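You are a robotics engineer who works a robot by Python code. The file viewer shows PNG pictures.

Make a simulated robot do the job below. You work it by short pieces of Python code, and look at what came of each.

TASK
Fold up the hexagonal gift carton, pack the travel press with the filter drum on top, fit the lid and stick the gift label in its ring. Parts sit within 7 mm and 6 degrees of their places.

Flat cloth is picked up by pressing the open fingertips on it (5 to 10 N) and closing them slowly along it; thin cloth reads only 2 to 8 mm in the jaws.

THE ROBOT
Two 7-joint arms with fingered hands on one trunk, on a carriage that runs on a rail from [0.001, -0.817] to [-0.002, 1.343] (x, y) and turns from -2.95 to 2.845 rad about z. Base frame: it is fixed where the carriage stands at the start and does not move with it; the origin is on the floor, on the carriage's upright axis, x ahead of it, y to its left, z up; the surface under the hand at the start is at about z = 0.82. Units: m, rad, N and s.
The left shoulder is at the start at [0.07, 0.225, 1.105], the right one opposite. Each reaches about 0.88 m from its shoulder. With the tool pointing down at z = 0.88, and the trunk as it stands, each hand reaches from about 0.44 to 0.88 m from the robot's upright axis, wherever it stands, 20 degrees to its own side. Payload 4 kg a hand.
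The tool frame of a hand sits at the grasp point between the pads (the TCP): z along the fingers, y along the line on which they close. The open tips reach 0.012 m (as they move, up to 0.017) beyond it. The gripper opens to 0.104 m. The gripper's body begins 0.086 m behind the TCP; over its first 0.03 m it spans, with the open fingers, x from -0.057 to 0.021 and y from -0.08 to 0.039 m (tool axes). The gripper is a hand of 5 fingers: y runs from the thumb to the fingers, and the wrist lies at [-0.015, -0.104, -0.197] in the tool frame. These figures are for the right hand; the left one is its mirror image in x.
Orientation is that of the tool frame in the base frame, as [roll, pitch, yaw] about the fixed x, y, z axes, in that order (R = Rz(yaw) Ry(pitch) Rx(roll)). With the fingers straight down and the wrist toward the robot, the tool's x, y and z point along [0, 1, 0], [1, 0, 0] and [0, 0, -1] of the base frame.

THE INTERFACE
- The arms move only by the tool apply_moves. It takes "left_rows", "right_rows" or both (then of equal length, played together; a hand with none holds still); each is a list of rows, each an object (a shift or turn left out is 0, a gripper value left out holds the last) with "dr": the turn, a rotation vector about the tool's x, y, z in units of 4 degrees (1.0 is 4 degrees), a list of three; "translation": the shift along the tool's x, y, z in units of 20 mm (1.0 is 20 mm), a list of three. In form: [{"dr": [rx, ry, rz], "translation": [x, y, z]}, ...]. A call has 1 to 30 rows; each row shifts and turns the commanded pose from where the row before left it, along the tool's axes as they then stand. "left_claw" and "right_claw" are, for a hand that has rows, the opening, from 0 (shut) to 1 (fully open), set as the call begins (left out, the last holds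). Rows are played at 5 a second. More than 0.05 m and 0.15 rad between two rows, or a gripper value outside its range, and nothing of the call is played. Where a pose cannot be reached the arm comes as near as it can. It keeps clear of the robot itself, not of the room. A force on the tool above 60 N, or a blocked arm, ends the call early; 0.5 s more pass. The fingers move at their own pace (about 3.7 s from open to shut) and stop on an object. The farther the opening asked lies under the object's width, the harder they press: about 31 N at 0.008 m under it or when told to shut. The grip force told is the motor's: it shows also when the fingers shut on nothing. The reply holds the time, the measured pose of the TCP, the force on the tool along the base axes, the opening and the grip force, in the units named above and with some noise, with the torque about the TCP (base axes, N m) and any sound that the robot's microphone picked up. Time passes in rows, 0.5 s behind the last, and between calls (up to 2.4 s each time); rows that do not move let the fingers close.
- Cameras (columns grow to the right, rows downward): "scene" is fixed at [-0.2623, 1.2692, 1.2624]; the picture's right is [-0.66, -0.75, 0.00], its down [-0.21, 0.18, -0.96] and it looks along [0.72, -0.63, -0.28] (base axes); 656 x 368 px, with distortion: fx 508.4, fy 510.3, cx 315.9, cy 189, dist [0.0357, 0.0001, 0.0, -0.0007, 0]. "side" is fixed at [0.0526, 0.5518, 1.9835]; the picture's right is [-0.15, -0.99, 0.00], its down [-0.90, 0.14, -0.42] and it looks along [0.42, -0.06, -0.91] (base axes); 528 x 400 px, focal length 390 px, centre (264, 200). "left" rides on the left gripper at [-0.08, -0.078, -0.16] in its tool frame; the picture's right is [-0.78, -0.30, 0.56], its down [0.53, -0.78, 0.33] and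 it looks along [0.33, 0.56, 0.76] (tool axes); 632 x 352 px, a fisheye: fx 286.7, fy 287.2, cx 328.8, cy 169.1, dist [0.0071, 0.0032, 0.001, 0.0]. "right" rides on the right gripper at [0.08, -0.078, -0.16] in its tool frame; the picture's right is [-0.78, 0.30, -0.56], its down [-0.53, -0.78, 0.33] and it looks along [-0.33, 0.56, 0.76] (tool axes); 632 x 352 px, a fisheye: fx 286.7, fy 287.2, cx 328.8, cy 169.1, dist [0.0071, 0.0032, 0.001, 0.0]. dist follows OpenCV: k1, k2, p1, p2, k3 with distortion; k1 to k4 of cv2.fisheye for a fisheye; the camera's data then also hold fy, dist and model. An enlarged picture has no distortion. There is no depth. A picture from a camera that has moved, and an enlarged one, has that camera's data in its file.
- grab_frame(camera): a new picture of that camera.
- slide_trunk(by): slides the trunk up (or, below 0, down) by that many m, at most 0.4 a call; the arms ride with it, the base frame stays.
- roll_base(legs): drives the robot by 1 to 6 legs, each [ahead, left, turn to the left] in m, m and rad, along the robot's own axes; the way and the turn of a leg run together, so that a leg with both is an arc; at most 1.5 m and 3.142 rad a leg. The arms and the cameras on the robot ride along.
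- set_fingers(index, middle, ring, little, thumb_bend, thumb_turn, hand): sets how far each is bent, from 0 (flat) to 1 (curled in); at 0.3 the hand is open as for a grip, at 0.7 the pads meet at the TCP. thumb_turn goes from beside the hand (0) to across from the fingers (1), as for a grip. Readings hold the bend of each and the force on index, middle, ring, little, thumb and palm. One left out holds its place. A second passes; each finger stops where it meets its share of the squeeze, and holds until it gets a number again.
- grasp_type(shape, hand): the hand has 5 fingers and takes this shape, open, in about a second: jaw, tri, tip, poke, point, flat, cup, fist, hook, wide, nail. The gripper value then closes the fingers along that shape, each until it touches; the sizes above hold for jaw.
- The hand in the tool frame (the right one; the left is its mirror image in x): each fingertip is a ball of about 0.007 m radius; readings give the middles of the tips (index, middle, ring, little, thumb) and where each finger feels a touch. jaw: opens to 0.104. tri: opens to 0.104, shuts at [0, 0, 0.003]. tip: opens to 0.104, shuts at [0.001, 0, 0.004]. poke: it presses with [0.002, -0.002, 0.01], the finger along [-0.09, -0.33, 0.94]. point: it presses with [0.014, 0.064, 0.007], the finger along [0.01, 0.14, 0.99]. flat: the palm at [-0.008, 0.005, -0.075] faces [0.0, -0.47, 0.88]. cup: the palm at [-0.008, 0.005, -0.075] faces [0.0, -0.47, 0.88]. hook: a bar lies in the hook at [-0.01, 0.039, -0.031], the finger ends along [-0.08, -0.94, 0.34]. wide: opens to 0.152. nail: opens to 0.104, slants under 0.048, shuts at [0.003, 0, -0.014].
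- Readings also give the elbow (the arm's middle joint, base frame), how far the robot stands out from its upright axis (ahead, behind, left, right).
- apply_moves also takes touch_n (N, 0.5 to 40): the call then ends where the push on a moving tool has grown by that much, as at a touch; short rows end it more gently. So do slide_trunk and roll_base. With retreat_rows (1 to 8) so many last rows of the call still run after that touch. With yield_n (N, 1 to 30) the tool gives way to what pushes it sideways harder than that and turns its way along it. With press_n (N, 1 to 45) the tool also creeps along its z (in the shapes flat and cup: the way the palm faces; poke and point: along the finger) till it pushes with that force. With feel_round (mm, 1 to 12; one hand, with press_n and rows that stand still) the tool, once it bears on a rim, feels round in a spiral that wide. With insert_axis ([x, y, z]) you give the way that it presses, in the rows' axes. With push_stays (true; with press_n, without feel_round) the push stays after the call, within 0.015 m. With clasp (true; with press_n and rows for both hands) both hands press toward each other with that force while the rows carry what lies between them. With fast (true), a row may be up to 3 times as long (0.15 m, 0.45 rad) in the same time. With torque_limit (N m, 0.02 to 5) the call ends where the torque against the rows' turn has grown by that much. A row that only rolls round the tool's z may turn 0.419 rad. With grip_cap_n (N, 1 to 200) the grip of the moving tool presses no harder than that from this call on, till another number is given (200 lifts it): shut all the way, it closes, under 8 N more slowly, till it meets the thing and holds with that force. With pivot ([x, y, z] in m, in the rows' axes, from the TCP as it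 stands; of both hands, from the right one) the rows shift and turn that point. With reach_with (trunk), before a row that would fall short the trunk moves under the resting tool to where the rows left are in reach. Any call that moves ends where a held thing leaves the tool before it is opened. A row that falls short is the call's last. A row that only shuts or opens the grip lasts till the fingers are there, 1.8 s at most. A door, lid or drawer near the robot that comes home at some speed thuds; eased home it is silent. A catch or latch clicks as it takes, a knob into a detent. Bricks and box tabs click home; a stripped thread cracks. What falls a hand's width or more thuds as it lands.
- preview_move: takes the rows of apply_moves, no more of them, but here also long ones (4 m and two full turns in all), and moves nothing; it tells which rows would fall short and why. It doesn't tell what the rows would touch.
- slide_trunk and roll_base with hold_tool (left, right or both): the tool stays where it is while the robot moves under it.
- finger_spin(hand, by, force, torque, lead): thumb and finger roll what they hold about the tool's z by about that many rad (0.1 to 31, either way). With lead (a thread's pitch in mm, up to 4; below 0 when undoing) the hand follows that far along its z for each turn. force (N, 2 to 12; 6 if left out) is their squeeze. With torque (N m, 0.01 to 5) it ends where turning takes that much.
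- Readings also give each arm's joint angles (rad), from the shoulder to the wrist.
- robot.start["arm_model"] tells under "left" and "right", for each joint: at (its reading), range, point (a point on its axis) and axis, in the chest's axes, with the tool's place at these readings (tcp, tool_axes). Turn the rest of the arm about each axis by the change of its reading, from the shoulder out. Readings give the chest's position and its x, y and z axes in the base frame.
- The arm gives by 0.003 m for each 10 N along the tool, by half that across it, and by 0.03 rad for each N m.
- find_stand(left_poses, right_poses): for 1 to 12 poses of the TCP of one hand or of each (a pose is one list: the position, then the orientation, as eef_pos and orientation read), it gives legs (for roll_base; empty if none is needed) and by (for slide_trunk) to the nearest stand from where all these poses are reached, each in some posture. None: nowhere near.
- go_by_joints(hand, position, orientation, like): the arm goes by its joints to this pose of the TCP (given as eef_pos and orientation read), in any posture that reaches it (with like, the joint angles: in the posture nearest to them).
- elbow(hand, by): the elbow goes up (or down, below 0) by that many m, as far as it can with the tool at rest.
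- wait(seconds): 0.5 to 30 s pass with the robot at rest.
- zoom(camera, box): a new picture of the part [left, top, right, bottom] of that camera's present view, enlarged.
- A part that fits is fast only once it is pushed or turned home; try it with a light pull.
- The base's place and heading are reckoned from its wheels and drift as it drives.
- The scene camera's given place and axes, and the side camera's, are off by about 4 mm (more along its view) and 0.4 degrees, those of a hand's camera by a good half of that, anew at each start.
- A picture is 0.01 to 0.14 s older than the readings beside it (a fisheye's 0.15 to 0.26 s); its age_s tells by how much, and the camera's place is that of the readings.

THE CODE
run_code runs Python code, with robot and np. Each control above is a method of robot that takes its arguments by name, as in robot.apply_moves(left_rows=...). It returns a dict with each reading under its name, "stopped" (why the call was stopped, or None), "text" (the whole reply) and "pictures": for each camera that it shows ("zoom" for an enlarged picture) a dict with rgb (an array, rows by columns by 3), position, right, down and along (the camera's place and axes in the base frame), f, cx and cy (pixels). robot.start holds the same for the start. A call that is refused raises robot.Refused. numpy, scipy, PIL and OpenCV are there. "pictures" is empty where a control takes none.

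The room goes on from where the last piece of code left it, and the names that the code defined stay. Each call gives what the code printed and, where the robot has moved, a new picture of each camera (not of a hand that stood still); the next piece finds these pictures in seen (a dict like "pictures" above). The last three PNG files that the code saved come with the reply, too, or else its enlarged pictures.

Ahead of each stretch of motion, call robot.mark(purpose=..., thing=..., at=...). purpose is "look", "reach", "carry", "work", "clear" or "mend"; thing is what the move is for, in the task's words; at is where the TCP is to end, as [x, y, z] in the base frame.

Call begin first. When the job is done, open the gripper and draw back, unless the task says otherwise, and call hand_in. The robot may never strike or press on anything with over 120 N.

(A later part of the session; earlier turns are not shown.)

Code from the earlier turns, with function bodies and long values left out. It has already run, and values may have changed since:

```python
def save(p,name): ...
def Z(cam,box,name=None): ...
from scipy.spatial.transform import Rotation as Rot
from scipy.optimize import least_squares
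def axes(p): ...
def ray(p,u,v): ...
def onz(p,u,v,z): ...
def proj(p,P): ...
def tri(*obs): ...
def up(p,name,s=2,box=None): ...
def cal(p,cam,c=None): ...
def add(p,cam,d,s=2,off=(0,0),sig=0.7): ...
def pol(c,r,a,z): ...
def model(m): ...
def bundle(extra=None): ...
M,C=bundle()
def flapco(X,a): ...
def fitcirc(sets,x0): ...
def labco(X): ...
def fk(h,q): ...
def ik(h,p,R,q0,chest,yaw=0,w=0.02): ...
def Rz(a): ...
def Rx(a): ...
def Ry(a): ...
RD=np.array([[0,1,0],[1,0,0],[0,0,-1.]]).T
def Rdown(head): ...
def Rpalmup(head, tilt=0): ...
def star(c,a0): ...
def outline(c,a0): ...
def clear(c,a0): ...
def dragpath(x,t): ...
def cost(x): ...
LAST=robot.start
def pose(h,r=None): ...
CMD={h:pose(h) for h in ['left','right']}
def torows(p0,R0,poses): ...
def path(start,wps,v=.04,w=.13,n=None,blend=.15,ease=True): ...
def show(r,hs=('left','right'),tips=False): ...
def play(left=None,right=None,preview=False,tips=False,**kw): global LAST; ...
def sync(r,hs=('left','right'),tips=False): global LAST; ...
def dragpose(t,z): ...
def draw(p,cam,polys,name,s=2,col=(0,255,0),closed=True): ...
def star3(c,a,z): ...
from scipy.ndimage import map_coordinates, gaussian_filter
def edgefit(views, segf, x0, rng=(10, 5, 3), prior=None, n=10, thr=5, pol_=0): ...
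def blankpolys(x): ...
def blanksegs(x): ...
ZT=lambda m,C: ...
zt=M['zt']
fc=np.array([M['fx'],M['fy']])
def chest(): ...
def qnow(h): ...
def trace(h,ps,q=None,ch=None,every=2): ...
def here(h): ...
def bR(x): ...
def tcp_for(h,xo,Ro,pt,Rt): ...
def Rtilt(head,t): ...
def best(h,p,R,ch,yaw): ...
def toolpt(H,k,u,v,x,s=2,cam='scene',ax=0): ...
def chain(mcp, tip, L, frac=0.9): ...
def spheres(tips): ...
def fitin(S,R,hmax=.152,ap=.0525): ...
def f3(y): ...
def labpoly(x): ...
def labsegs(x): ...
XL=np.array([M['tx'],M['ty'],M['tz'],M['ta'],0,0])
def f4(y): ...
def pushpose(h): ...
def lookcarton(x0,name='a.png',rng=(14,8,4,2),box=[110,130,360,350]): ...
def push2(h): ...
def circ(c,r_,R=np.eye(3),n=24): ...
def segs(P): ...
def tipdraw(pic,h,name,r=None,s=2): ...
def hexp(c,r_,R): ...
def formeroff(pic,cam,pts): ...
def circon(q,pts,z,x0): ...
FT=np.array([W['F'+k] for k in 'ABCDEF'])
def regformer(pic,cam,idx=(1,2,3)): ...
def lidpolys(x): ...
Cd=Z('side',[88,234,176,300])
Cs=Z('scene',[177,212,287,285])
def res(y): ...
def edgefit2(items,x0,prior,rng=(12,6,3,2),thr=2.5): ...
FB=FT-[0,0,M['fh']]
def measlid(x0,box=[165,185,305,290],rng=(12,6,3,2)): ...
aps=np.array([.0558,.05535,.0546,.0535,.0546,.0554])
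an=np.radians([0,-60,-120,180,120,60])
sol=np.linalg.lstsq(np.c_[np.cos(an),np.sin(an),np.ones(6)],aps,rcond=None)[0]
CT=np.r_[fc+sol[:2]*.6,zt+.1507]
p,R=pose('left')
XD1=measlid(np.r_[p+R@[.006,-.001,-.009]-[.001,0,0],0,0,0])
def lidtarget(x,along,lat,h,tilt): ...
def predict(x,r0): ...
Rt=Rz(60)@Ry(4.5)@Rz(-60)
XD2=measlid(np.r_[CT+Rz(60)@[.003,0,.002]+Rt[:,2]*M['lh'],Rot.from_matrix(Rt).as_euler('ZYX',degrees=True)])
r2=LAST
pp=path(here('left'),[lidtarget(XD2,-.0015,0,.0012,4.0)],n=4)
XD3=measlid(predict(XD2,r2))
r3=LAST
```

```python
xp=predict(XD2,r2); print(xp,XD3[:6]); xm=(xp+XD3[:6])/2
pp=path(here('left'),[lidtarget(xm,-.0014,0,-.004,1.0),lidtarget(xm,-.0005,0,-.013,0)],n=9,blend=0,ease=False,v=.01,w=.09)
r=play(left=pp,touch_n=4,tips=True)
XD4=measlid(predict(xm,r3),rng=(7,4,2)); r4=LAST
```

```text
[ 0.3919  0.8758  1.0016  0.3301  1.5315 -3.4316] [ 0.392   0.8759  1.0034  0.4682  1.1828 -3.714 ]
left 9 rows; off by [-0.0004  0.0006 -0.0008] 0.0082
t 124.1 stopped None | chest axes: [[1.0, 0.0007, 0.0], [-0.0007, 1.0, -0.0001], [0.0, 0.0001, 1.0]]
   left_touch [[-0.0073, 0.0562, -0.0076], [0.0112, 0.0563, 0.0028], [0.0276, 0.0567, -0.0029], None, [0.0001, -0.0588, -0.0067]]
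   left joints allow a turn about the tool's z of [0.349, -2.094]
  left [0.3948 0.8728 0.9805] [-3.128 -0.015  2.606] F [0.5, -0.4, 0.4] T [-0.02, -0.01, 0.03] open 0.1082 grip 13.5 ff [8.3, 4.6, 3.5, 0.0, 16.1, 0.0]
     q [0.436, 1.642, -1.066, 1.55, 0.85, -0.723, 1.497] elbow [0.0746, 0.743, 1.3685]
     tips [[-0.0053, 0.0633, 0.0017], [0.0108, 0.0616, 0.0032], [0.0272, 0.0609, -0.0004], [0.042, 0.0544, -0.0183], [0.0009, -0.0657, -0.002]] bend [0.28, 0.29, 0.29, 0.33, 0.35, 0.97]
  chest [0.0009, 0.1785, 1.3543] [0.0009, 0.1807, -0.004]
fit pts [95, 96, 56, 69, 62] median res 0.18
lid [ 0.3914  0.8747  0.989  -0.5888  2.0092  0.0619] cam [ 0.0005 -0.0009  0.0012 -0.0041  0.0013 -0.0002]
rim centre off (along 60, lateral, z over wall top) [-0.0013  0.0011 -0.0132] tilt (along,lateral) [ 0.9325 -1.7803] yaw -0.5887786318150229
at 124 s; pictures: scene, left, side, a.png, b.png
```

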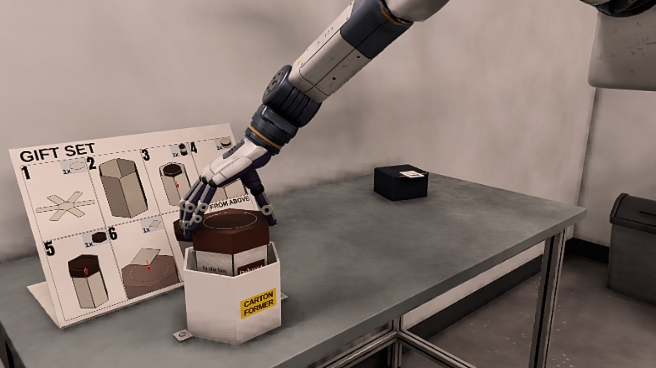

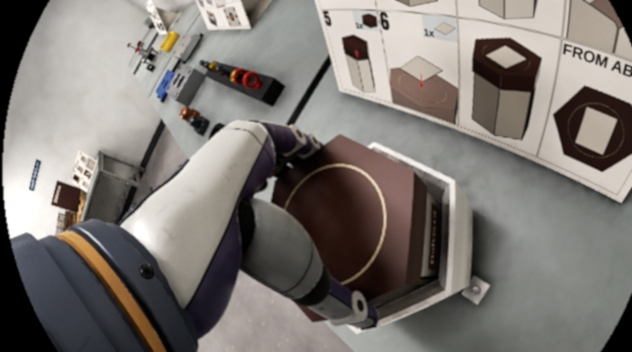

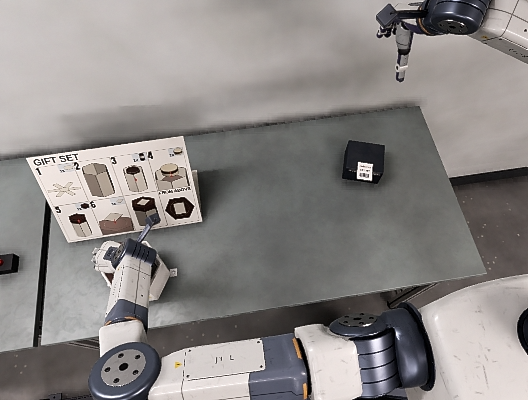

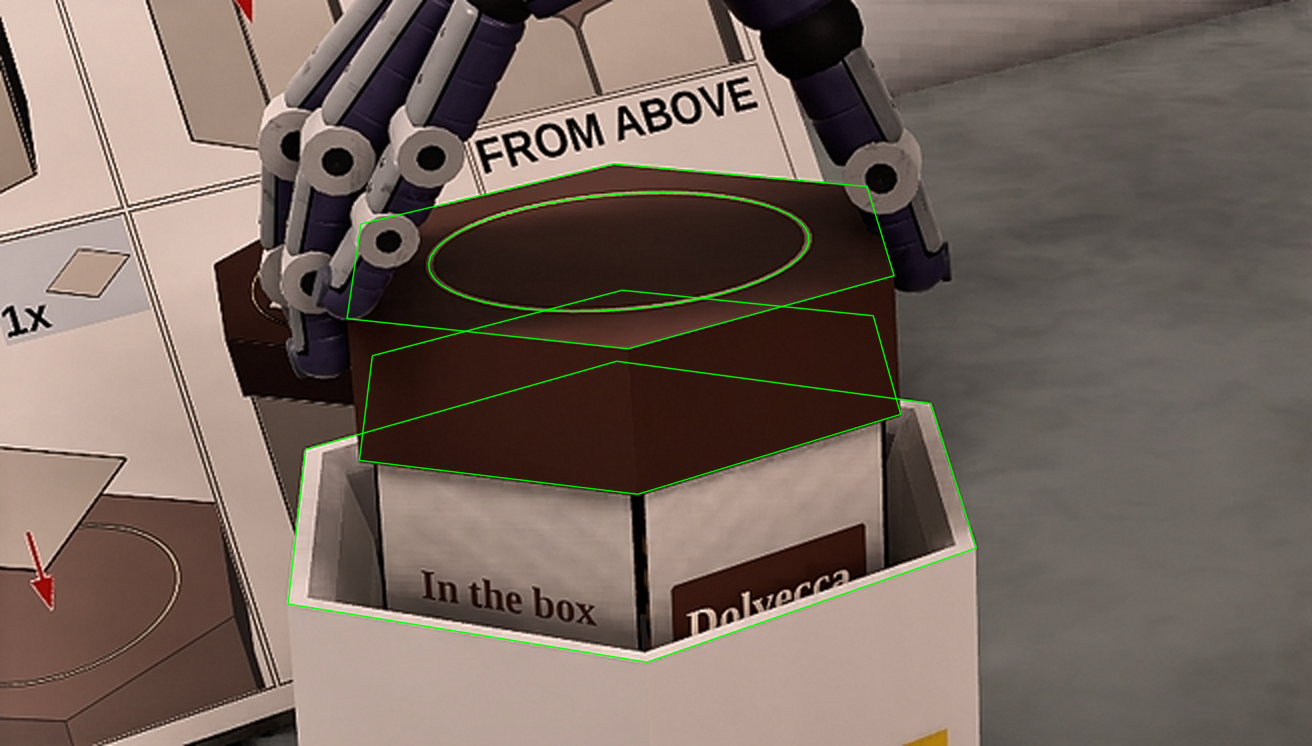

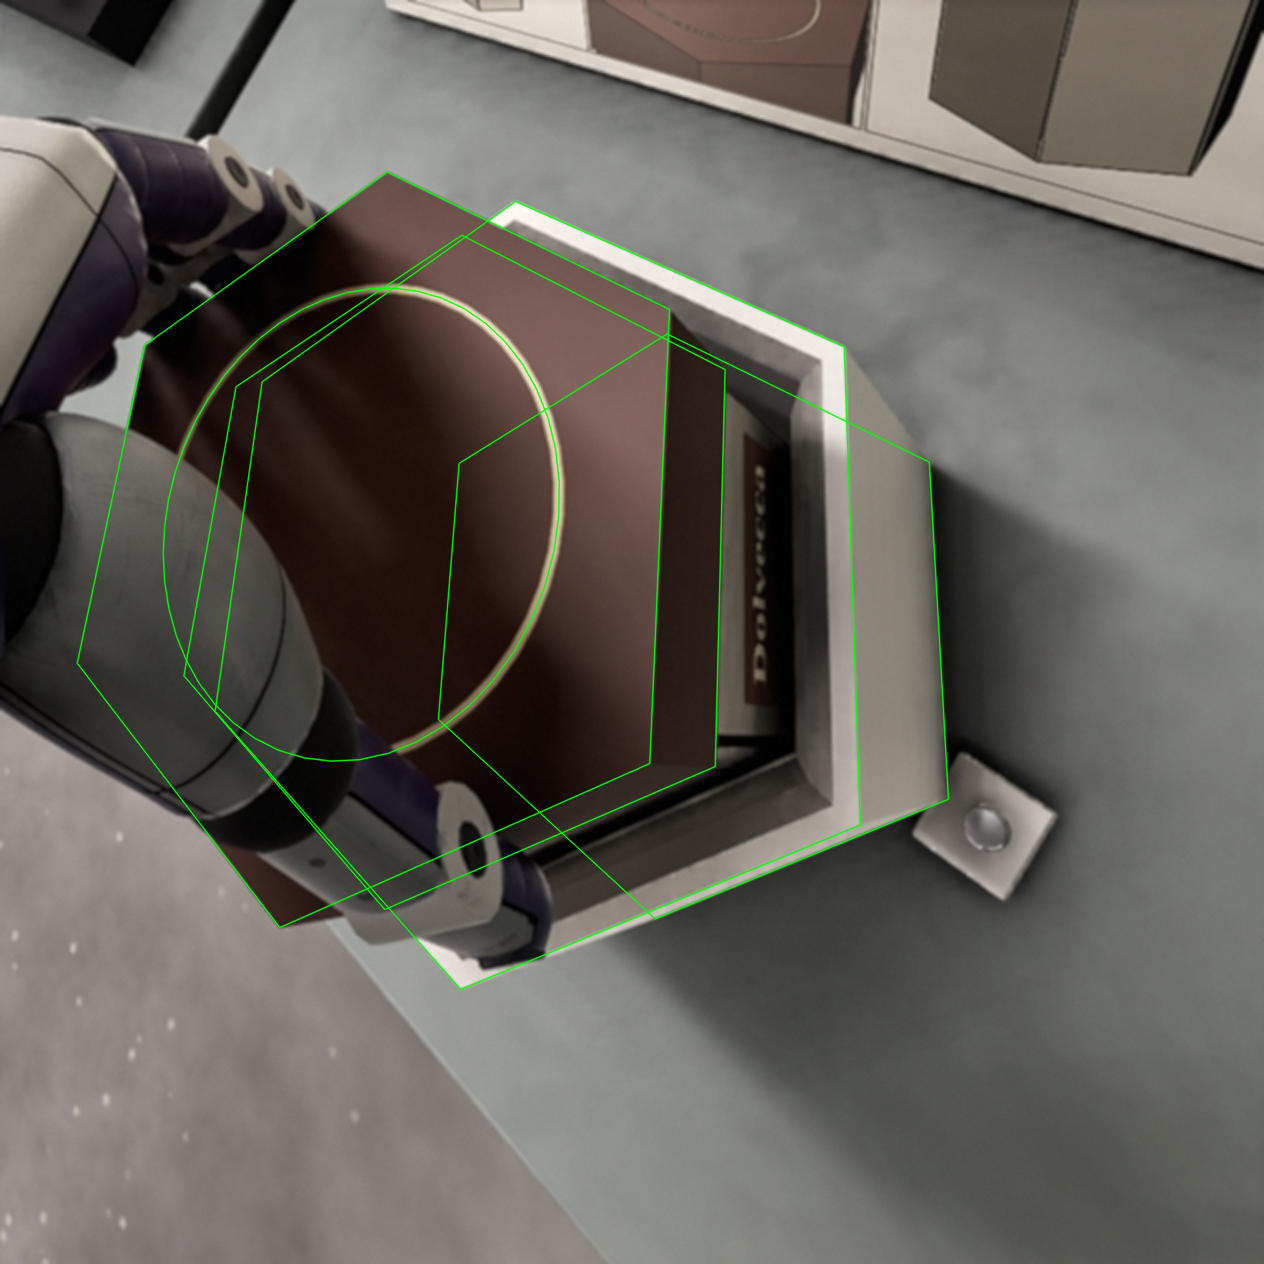

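```python
robot.mark(purpose='work',thing='lid: press it home',at=[float(v) for v in lidtarget(XD4,0,0,-.030,0)[0]])
pp=path(here('left'),[lidtarget(XD4,-.0003,0.0003,-.021,0),lidtarget(XD4,-.0003,0.0003,-.038,0)],n=11,blend=0,ease=False,v=.01,w=.09)
r=play(left=pp,touch_n=12,tips=True)
XD5=measlid(np.r_[CT+[0,0,.002],0,0,0],rng=(8,4,2)); r5=LAST
```

```text
left 11 rows; off by [ 0.001  -0.0011  0.0081] 0.0086
t 126.6 stopped None | chest axes: [[1.0, 0.0007, 0.0009], [-0.0007, 1.0, 0.0014], [-0.0009, -0.0014, 1.0]]
   left_touch [[-0.0059, 0.0571, -0.0076], [0.0108, 0.0574, 0.0033], [0.028, 0.0575, -0.0026], None, [0.0, -0.0577, -0.0092]]
   left joints allow a turn about the tool's z of [0.349, -2.094]
  left [0.3962 0.8722 0.964 ] [3.131 0.016 2.614] F [0.1, 0.1, 8.7] T [-0.1, 0.17, -0.01] open 0.1092 grip 13.8 ff [8.6, 4.7, 4.0, 0.0, 18.4, 0.1]
     q [0.417, 1.613, -1.094, 1.525, 0.763, -0.668, 1.6] elbow [0.0774, 0.7449, 1.3535]
     tips [[-0.0048, 0.063, 0.0], [0.0108, 0.0616, 0.0032], [0.028, 0.0613, 0.0006], [0.042, 0.0544, -0.0183], [-0.0004, -0.0643, -0.0014]] bend [0.29, 0.29, 0.29, 0.33, 0.36, 0.97]
  chest [-0.0009, 0.1781, 1.355] [0.0009, 0.1807, -0.004]
fit pts [93, 92, 54, 70, 62] median res 0.2
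lid [ 0.3923  0.8745  0.9725  0.1522 -0.0104 -0.0355] cam [ 0.0008  0.0001  0.0007 -0.0033 -0.0005  0.0009]
rim centre off (along 60, lateral, z over wall top) [-0.0005 -0.0008 -0.0298] tilt (along,lateral) [0.0254 0.0268] yaw 0.15218548521372527
at 127 s; pictures: scene, left, side, a.png, b.png
```

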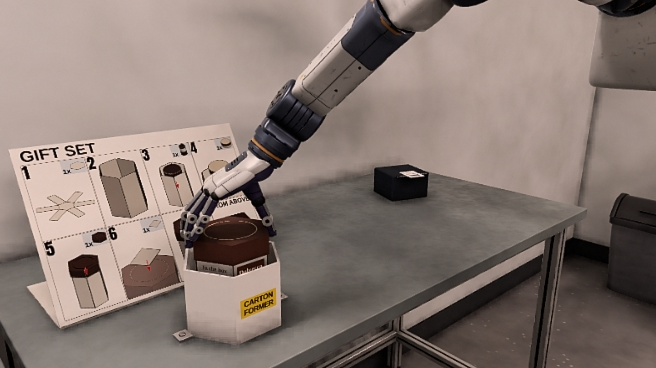

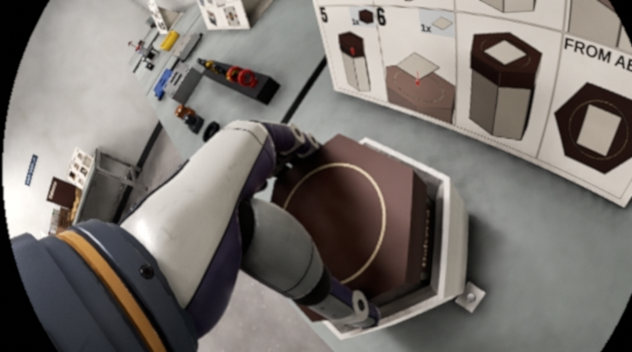

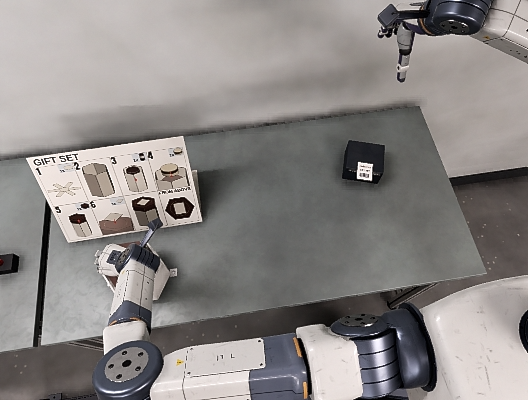

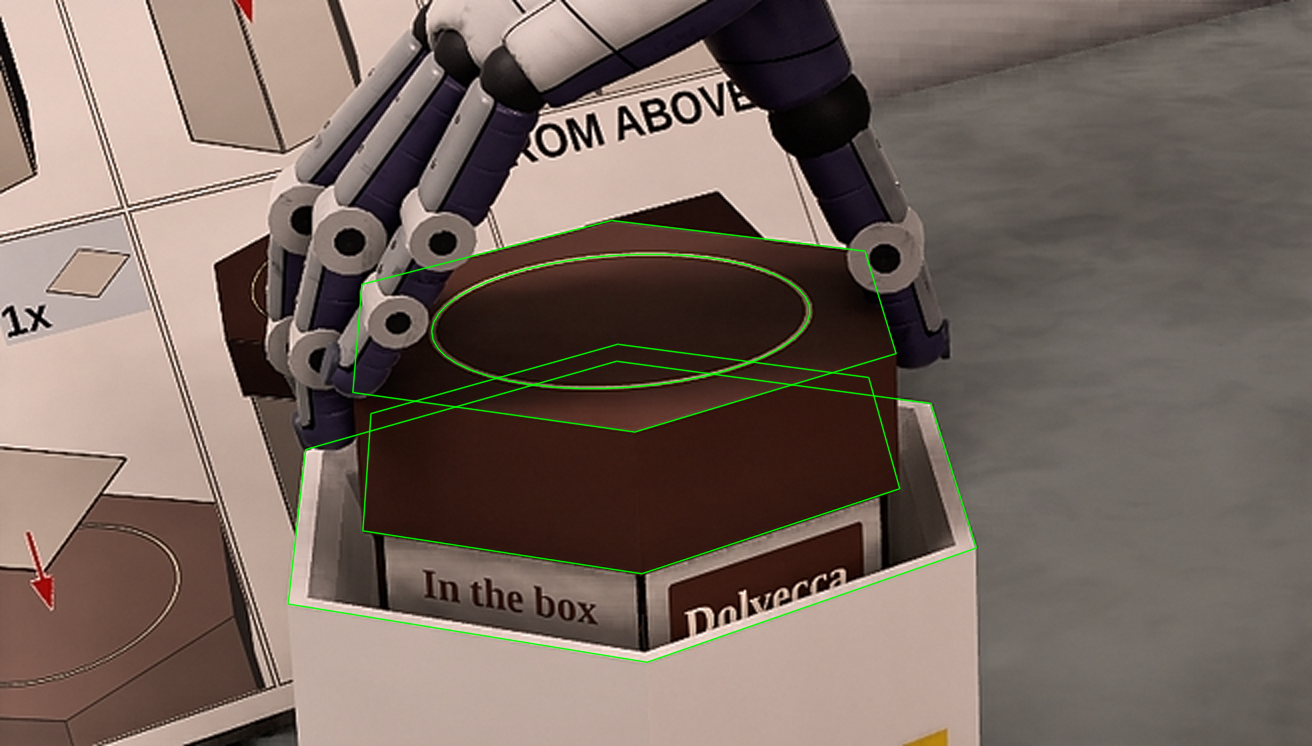

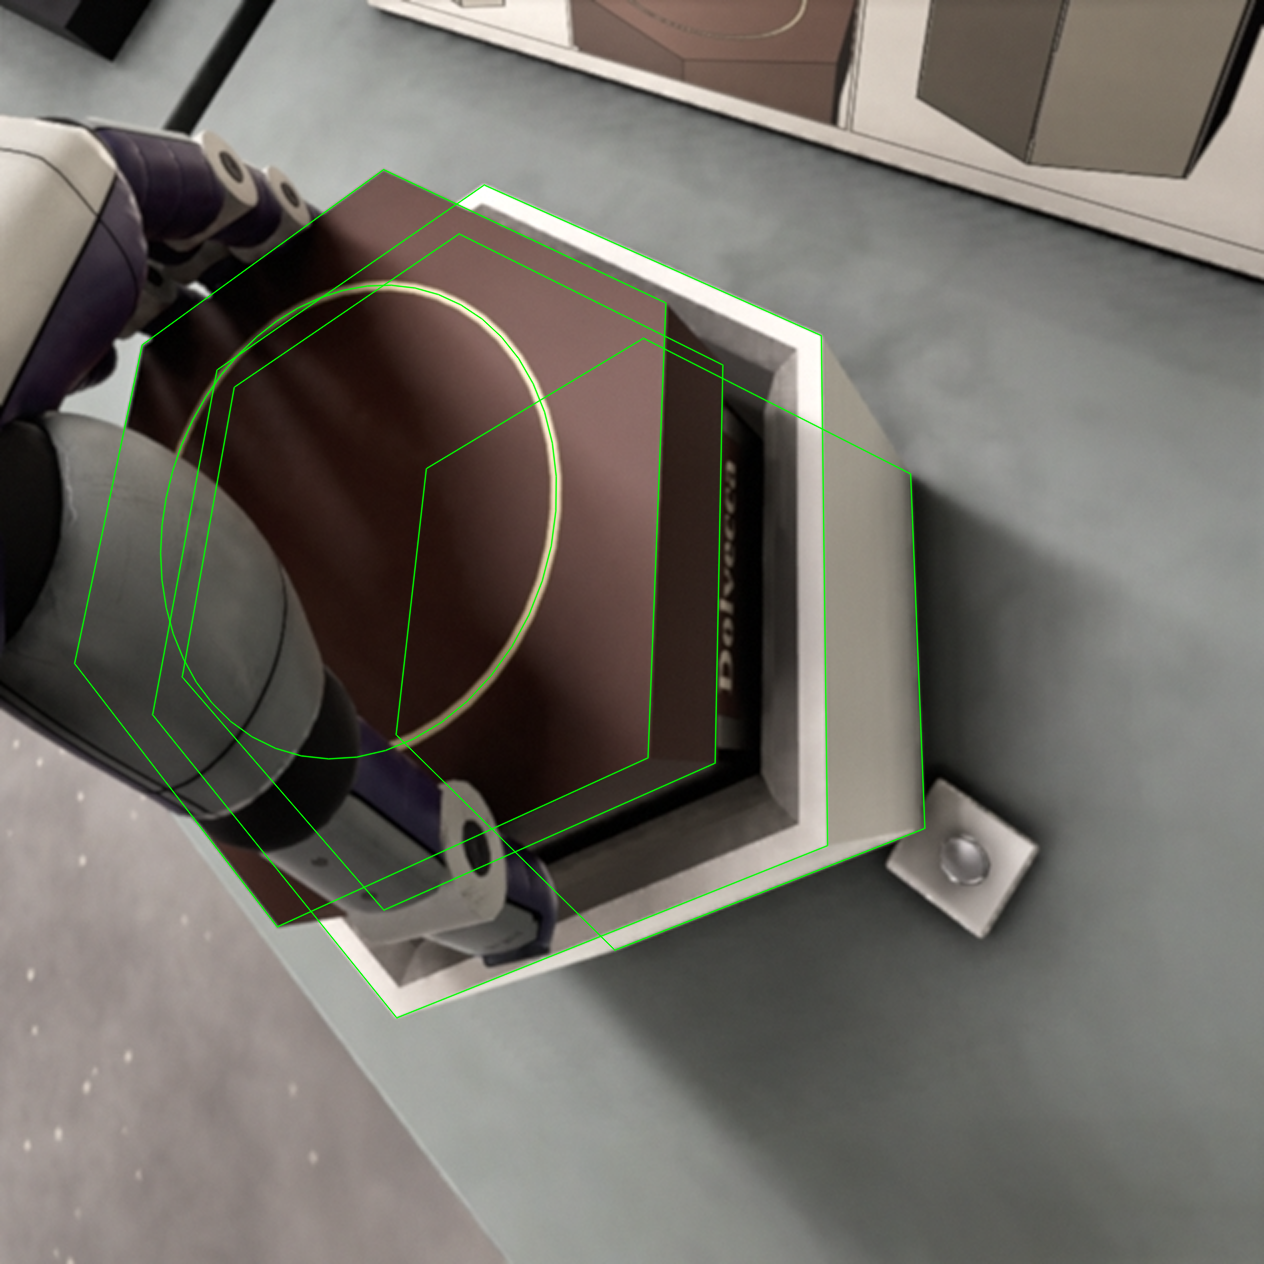

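```python
robot.mark(purpose='clear',thing='lid',at=[0.396,0.872,1.03])
p,R=here('left')
r=play(left=[(p+[0,0,z_],R) for z_ in (.002,.004,.005,.006,.012,.028,.048,.066,.074)],left_claw=0.86,tips=True)
LB=np.array([M['tx'],M['ty'],M['tz']])+[.001,.001,0]; ex=Rz(M['ta'])[:,0]; Rk=Rpalmup(M['ta'],0)
pgl=LB+ex*(-.0205-.003)
robot.mark(purpose='reach',thing='gift label',at=[float(v) for v in pgl])
r=robot.grasp_type(shape='tri',hand='left'); sync(r,['left'],tips=True)
q=qnow('left')
for j7 in (-2,0,2.5):
    q1=np.array([.4,.4,-1.2,2,0,-1,j7]); q1,e,er,pts=ik('left',pgl,Rk,q1,chest()); print(q1.round(2),round(e,4),round(er,3),pts[3],pts[5])
XD6=measlid(XD5,rng=(8,4,2))
```

```text
left 9 rows; off by [-0.0014  0.0007 -0.0075] 0.002
t 128.8 stopped None | chest axes: [[1.0, 0.0007, 0.0], [-0.0007, 1.0, 0.0001], [0.0, -0.0001, 1.0]]
   left joints allow a turn about the tool's z of [0.349, -2.443]
  left [0.3948 0.8729 1.0305] [3.131 0.016 2.612] F [-0.4, 0.2, 0.3] T [-0.03, 0.01, 0.03] open 0.1311 grip 0.0 ff [0.0, 0.0, 0.1, 0.0, 0.0, 0.0]
     q [0.52, 1.742, -1.086, 1.634, 0.908, -0.744, 1.475] elbow [0.0606, 0.7426, 1.397]
     tips [[-0.0058, 0.0723, -0.0061], [0.0111, 0.0723, -0.0051], [0.0286, 0.0731, -0.0084], [0.0432, 0.0678, -0.0272], [-0.0003, -0.0732, -0.0065]] bend [0.23, 0.23, 0.21, 0.15, 0.0, 1.0]
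  chest [-0.0005, 0.1779, 1.3549] [0.0009, 0.1807, -0.004]
t 129.7 stopped None | chest axes: [[1.0, 0.0007, 0.0], [-0.0007, 1.0, 0.0], [0.0, 0.0, 1.0]]
  left [0.3949 0.873  1.0304] [3.131 0.016 2.614] F [-0.2, 0.8, -0.9] T [-0.03, 0.01, 0.0] open 0.0974 grip 0.0 ff [0.0, 0.0, 0.0, 0.0, 0.1, 0.0]
     q [0.52, 1.742, -1.086, 1.634, 0.908, -0.744, 1.477] elbow [0.0576, 0.7418, 1.3935]
     tips [[-0.0076, 0.0578, 0.0028], [0.0084, 0.0598, 0.0038], [0.0261, -0.0073, -0.0523], [0.0374, -0.0081, -0.0557], [-0.0009, -0.0588, 0.0015]] bend [0.3, 0.29, 0.93, 0.92, 0.34, 0.97]
  chest [-0.0005, 0.1779, 1.3549] [0.0009, 0.1807, -0.004]
[ 0.5   0.27 -1.23  1.45 -0.25 -0.84 -2.  ] 0.0 0.0 [0.236  0.4754 1.0667] [0.3936 0.2041 1.0001]
[ 1.03  0.25 -1.99  1.45 -0.1  -0.94 -1.32] 0.0 0.0 [0.3509 0.4695 1.1749] [0.3935 0.2041 1.    ]
[-0.01 -0.34 -0.21  1.45 -0.2  -0.6   2.97] 0.0 0.0 [0.0851 0.2843 1.036 ] [0.3936 0.2042 1.0001]
fit pts [94, 96, 47, 67, 85] median res 0.09
lid [ 0.3917  0.8755  0.9725 -0.0334 -0.0125 -0.0001] cam [ 0.0007 -0.001  -0.0004 -0.0037  0.0002  0.0013]
rim centre off (along 60, lateral, z over wall top) [ 0.0001  0.0002 -0.0297] tilt (along,lateral) [-0.0062  0.0109] yaw -0.0333801151371657
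at 130 s; pictures: scene, left, side, a.png, b.png
```

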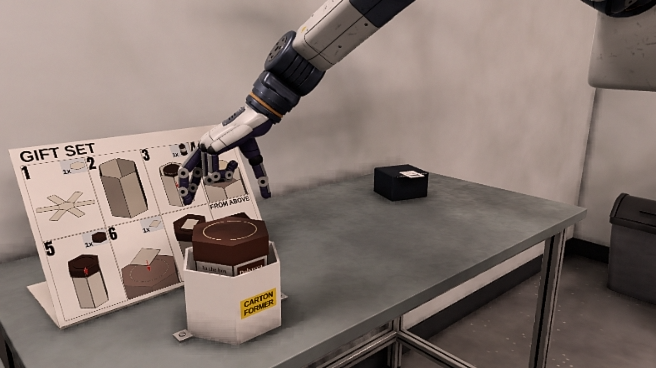

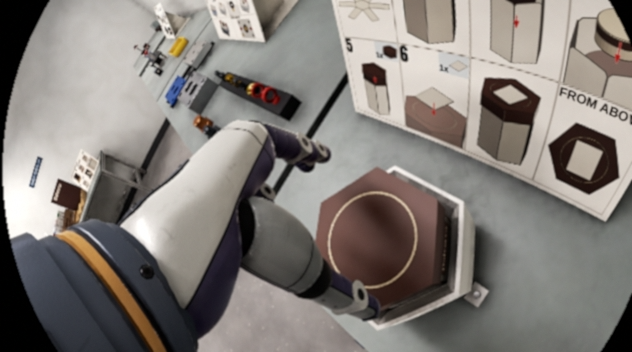

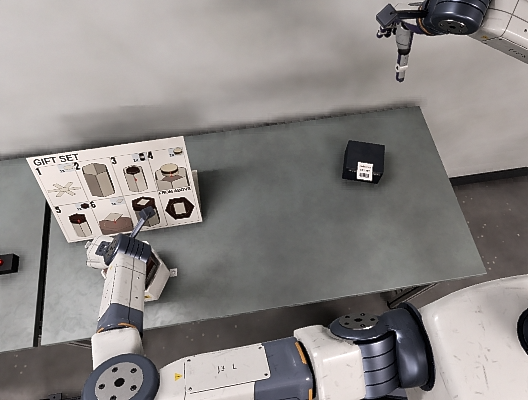

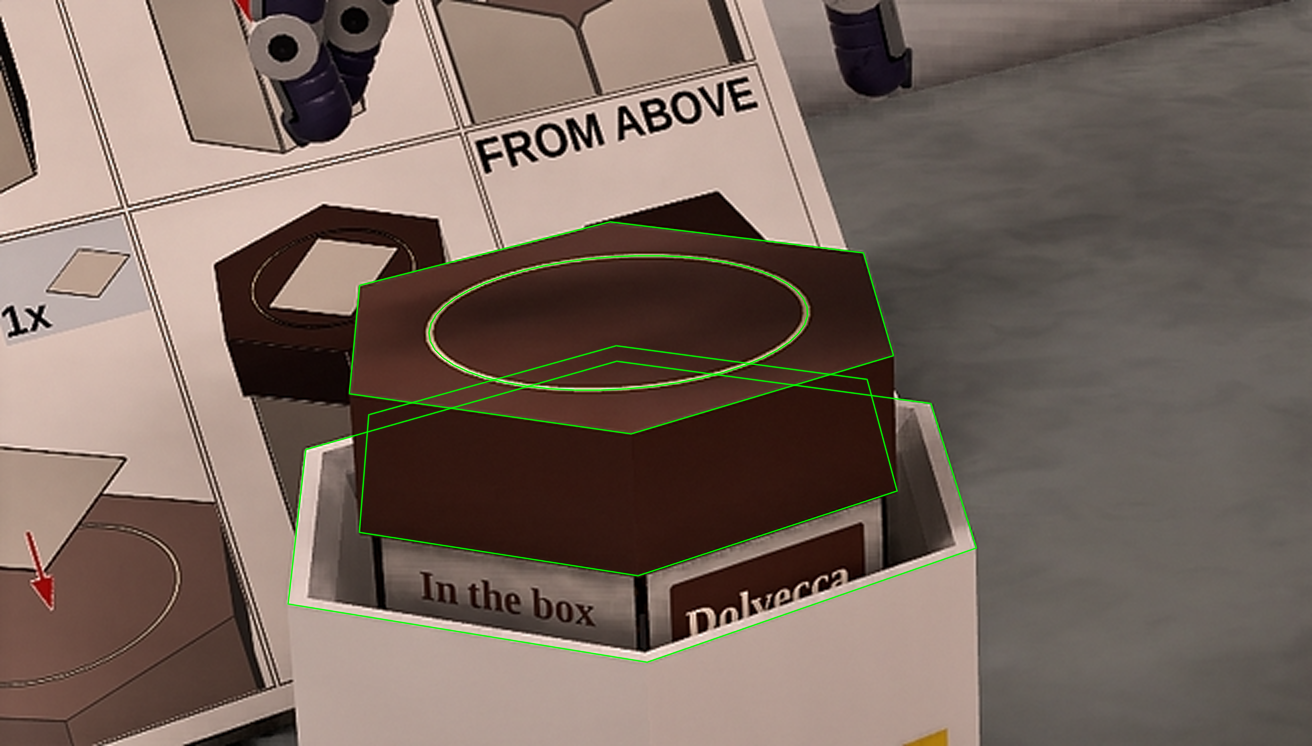

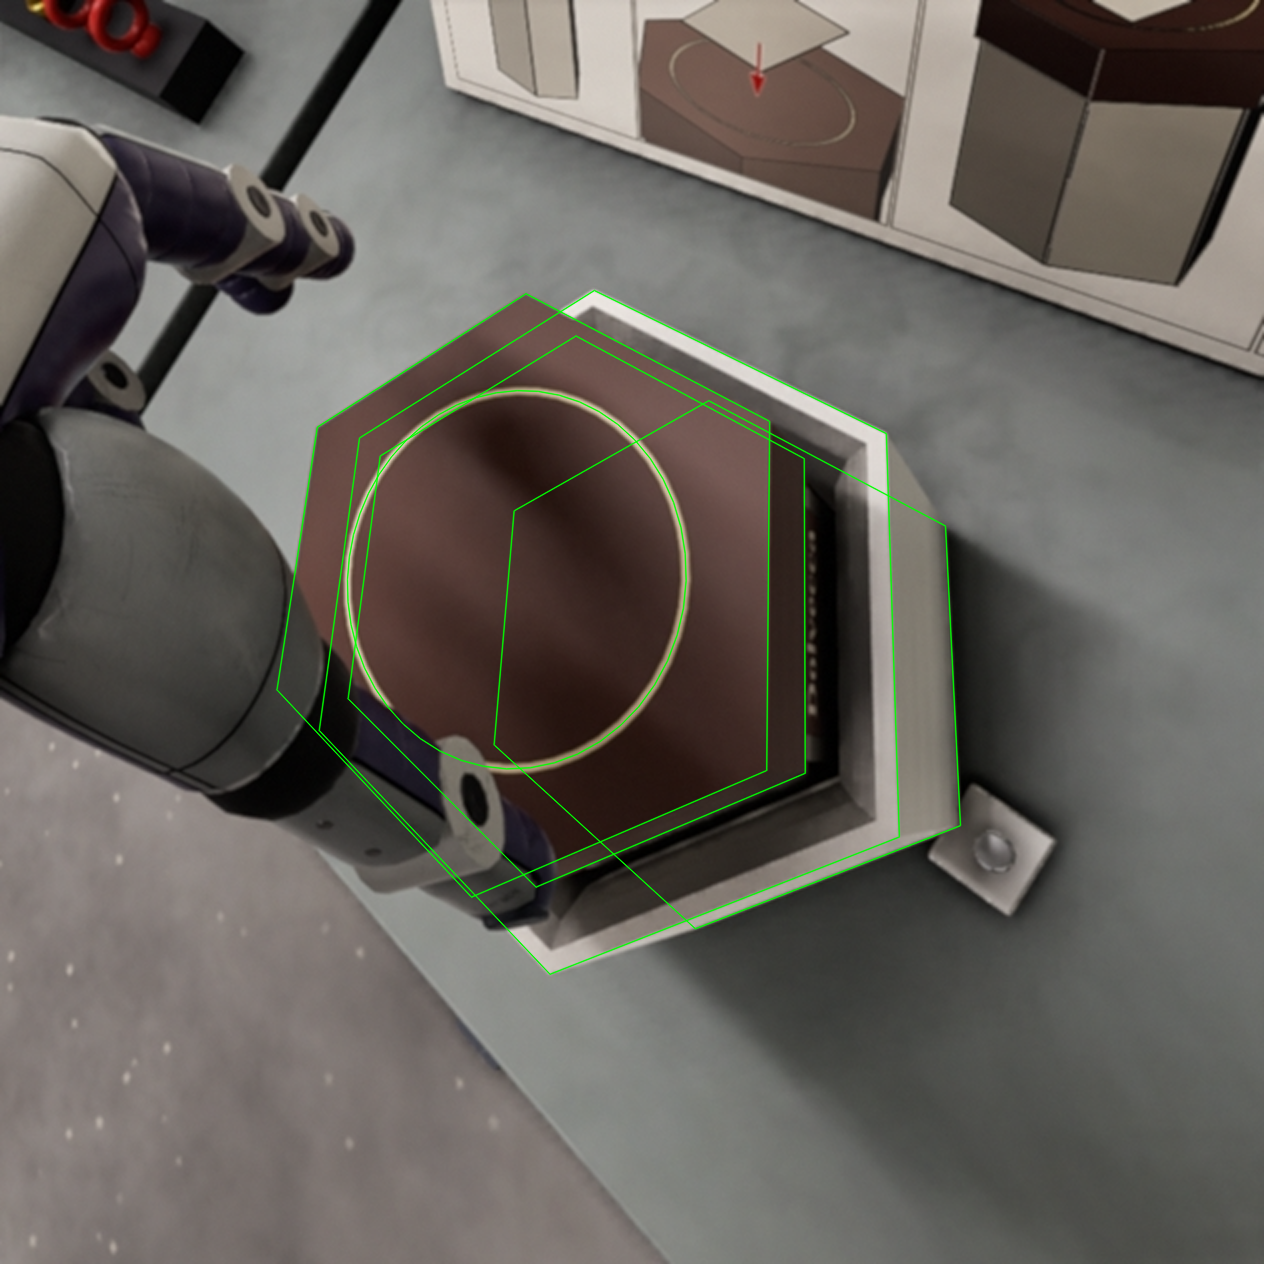

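```python
UA=np.array([0,.602,.799]); J6=np.array([.015,-.137,-.241])
def Rroll(head,pitch,roll): return Rz(head)@Ry(pitch)@RD@Rot.from_rotvec(UA/np.linalg.norm(UA)*np.radians(roll)).as_matrix()
def atw(w,R): return (np.array(w)-R@J6,R)
pre=pgl-ex*.035
wps=[atw([.36,.64,1.24],Rroll(35,-3,60)),atw([.38,.45,1.17],Rroll(5,-9,125)),(pre-ex*.01+[0,.02,.035],Rk),(pre,Rk)]
pp=path(here('left'),wps,v=.04,w=.135,blend=.06); print(len(pp)); trace('left',pp,every=2); play(left=pp,preview=True);
```

```text
34
0 tcp [0.398 0.868 1.03 ] q [ 0.52  1.74 -1.08  1.64  0.89 -0.75  1.44] err 0.0 elb [0.06 0.74 1.39] wr [0.35 0.81 1.18] cam [0.42 0.76 1.19]
2 tcp [0.413 0.844 1.026] q [ 0.51  1.7  -1.04  1.69  0.79 -0.78  1.26] err 0.0 elb [0.07 0.74 1.38] wr [0.36 0.79 1.18] cam [0.42 0.71 1.17]
4 tcp [0.427 0.82  1.022] q [ 0.51  1.65 -1.01  1.74  0.72 -0.8   1.06] err 0.0 elb [0.07 0.74 1.37] wr [0.38 0.76 1.17] cam [0.42 0.68 1.15]
6 tcp [0.442 0.796 1.018] q [ 0.51  1.6  -0.99  1.77  0.68 -0.83  0.83] err 0.0 elb [0.08 0.74 1.36] wr [0.39 0.73 1.17] cam [0.41 0.65 1.14]
8 tcp [0.456 0.772 1.014] q [ 0.53  1.55 -0.98  1.79  0.65 -0.86  0.58] err 0.0 elb [0.09 0.74 1.34] wr [0.4  0.71 1.16] cam [0.4  0.62 1.12]
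10 tcp [0.472 0.744 1.01 ] q [ 0.55  1.48 -0.98  1.83  0.61 -0.89  0.36] err 0.0 elb [0.1  0.74 1.32] wr [0.42 0.68 1.15] cam [0.39 0.6  1.11]
12 tcp [0.489 0.708 1.006] q [ 0.57  1.41 -1.    1.88  0.51 -0.94  0.17] err 0.0 elb [0.12 0.74 1.3 ] wr [0.42 0.64 1.14] cam [0.38 0.57 1.09]
14 tcp [0.508 0.667 1.001] q [ 0.6   1.32 -1.04  1.92  0.4  -0.98 -0.  ] err 0.0 elb [0.13 0.73 1.28] wr [0.43 0.59 1.13] cam [0.37 0.55 1.07]
16 tcp [0.526 0.626 0.997] q [ 0.63  1.24 -1.09  1.94  0.31 -1.   -0.2 ] err 0.0 elb [0.15 0.72 1.26] wr [0.44 0.55 1.12] cam [0.37 0.53 1.06]
18 tcp [0.544 0.584 0.993] q [ 0.68  1.16 -1.16  1.94  0.26 -1.01 -0.42] err 0.0 elb [0.17 0.71 1.24] wr [0.44 0.52 1.11] cam [0.37 0.52 1.05]
20 tcp [0.563 0.542 0.989] q [ 0.73  1.08 -1.23  1.93  0.24 -0.99 -0.64] err 0.0 elb [0.19 0.69 1.23] wr [0.45 0.48 1.1 ] cam [0.38 0.51 1.05]
22 tcp [0.573 0.493 0.982] q [ 0.77  1.   -1.31  1.92  0.18 -1.   -0.83] err 0.0 elb [0.21 0.68 1.21] wr [0.45 0.44 1.09] cam [0.39 0.5  1.04]
24 tcp [0.571 0.432 0.972] q [ 0.78  0.9  -1.4   1.93  0.06 -1.03 -0.97] err 0.0 elb [0.23 0.66 1.2 ] wr [0.44 0.4  1.07] cam [0.39 0.47 1.03]
26 tcp [0.563 0.366 0.961] q [ 0.78  0.79 -1.5   1.91 -0.07 -1.06 -1.11] err 0.0 elb [0.25 0.63 1.18] wr [0.42 0.35 1.05] cam [0.39 0.43 1.02]
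28 tcp [0.555 0.299 0.949] q [ 0.81  0.67 -1.6   1.87 -0.14 -1.07 -1.27] err 0.0 elb [0.27 0.6  1.16] wr [0.4  0.3  1.03] cam [0.39 0.39 1.01]
30 tcp [0.549 0.234 0.936] q [ 0.84  0.54 -1.7   1.79 -0.18 -1.06 -1.42] err 0.0 elb [0.29 0.56 1.15] wr [0.4  0.25 1.01] cam [0.41 0.35 1.  ]
32 tcp [0.549 0.175 0.908] q [ 0.85  0.39 -1.77  1.63 -0.2  -1.01 -1.52] err 0.0 elb [0.31 0.51 1.14] wr [0.4  0.21 0.98] cam [0.42 0.3  0.99]
33 tcp [0.552 0.166 0.896] q [ 0.83  0.35 -1.77  1.57 -0.21 -0.98 -1.51] err 0.0 elb [0.31 0.5  1.13] wr [0.4  0.2  0.97] cam [0.43 0.29 0.97]
Traceback (most recent call last):
  File "code62", line 7, in <module>
    pp=path(here('left'),wps,v=.04,w=.135,blend=.06); print(len(pp)); trace('left',pp,every=2); play(left=pp,preview=True);
                                                                                                ~~~~^^^^^^^^^^^^^^^^^^^^^^
  File "code13", line 50, in play
    r=robot.preview_move(**a); print(r['text']); return r
Refused: the rows must be a list of 1 to 30 entries
at 130 s; pictures: none, as the robot has not moved
```

```python
wps=[atw([.36,.64,1.265],Rroll(35,-3,60)),atw([.38,.45,1.18],Rroll(5,-9,125)),(pre-ex*.012+[0,0,.022],Rk)]
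pp=path(here('left'),wps,v=.044,w=.143,blend=.06); print(len(pp))
tp=np.array(LAST['left_fingertips']); print([round(float((p+tp@R.T)[:,2].min()-.012),3) for p,R in pp[:10]])
if len(pp)>30: pp=path(here('left'),wps,v=.044,w=.143,blend=.06,n=30)
rw=torows(*CMD['left'],pp); print(max(np.linalg.norm(a['dr'])*np.radians(4) for a in rw),max(np.linalg.norm(a['translation'])*.02 for a in rw))
rr=play(left=pp,preview=True)
```

```text
31
[1.016, 1.016, 1.016, 1.017, 1.016, 1.015, 1.013, 1.011, 1.008, 1.005]
0.1471428731834551 0.0400773157623986
every row is in reach
left fingertips at the last pose, as now bent (base frame): [[0.548, 0.177, 0.861], [0.544, 0.162, 0.859], [0.483, 0.164, 0.925], [0.473, 0.156, 0.927], [0.544, 0.17, 0.977]]
at 132 s; pictures: scene, side
```

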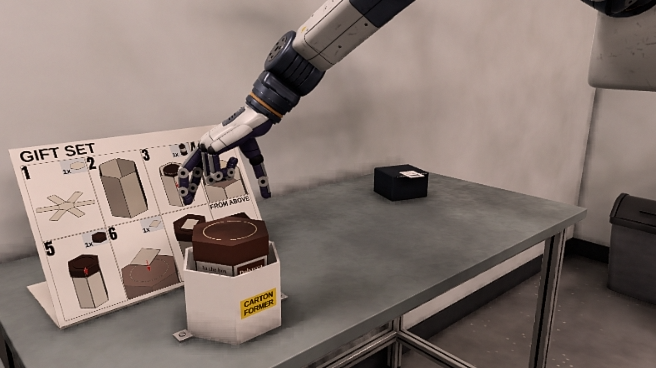

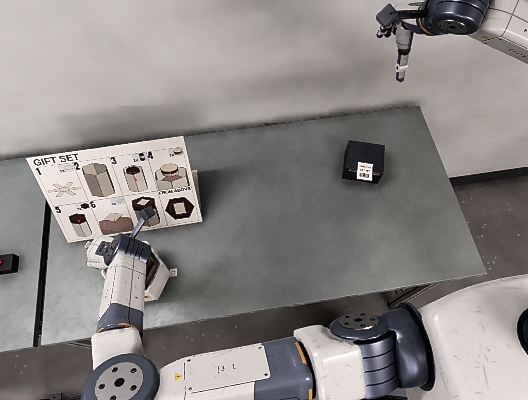

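```python
r=play(left=pp,left_claw=0.22,grip_cap_n=6,tips=True)
Ls2=Z('scene',[365,125,505,215]); Ll4=Z('left',[270,130,430,310]); Ld2=Z('side',[325,140,413,235])
draw(Ll4,'left',[labpoly(XL)],'a.png'); up(Ls2,'b.png'); up(Ld2,'c.png')
```

```text
left 30 rows; off by [ 0.0015 -0.0006 -0.0014] 0.0038
t 140.2 stopped None | chest axes: [[1.0, 0.0008, 0.0], [-0.0008, 1.0, 0.0], [0.0, 0.0, 1.0]]
   left joints allow a turn about the tool's z of [2.443, -3.316]
  left [0.5422 0.1694 0.9161] [-1.57  -0.001 -1.895] F [0.3, 0.3, 0.5] T [0.03, -0.04, -0.01] open 0.0206 grip 0.0 ff [0.0, 0.1, 0.1, 0.1, 0.0, 0.0]
     q [0.826, 0.389, -1.733, 1.665, -0.195, -1.042, -1.559] elbow [0.3062, 0.5164, 1.1355]
     tips [[-0.0091, 0.0181, 0.0033], [0.0088, 0.0191, 0.0043], [0.0252, -0.0073, -0.0556], [0.0359, -0.0087, -0.0613], [0.0001, -0.02, 0.0029]] bend [0.61, 0.61, 0.95, 0.96, 0.62, 1.0]
  chest [-0.0005, 0.178, 1.3553] [0.0009, 0.1807, -0.004]
at 140 s; pictures: scene, left, side, a.png, b.png, c.png
```

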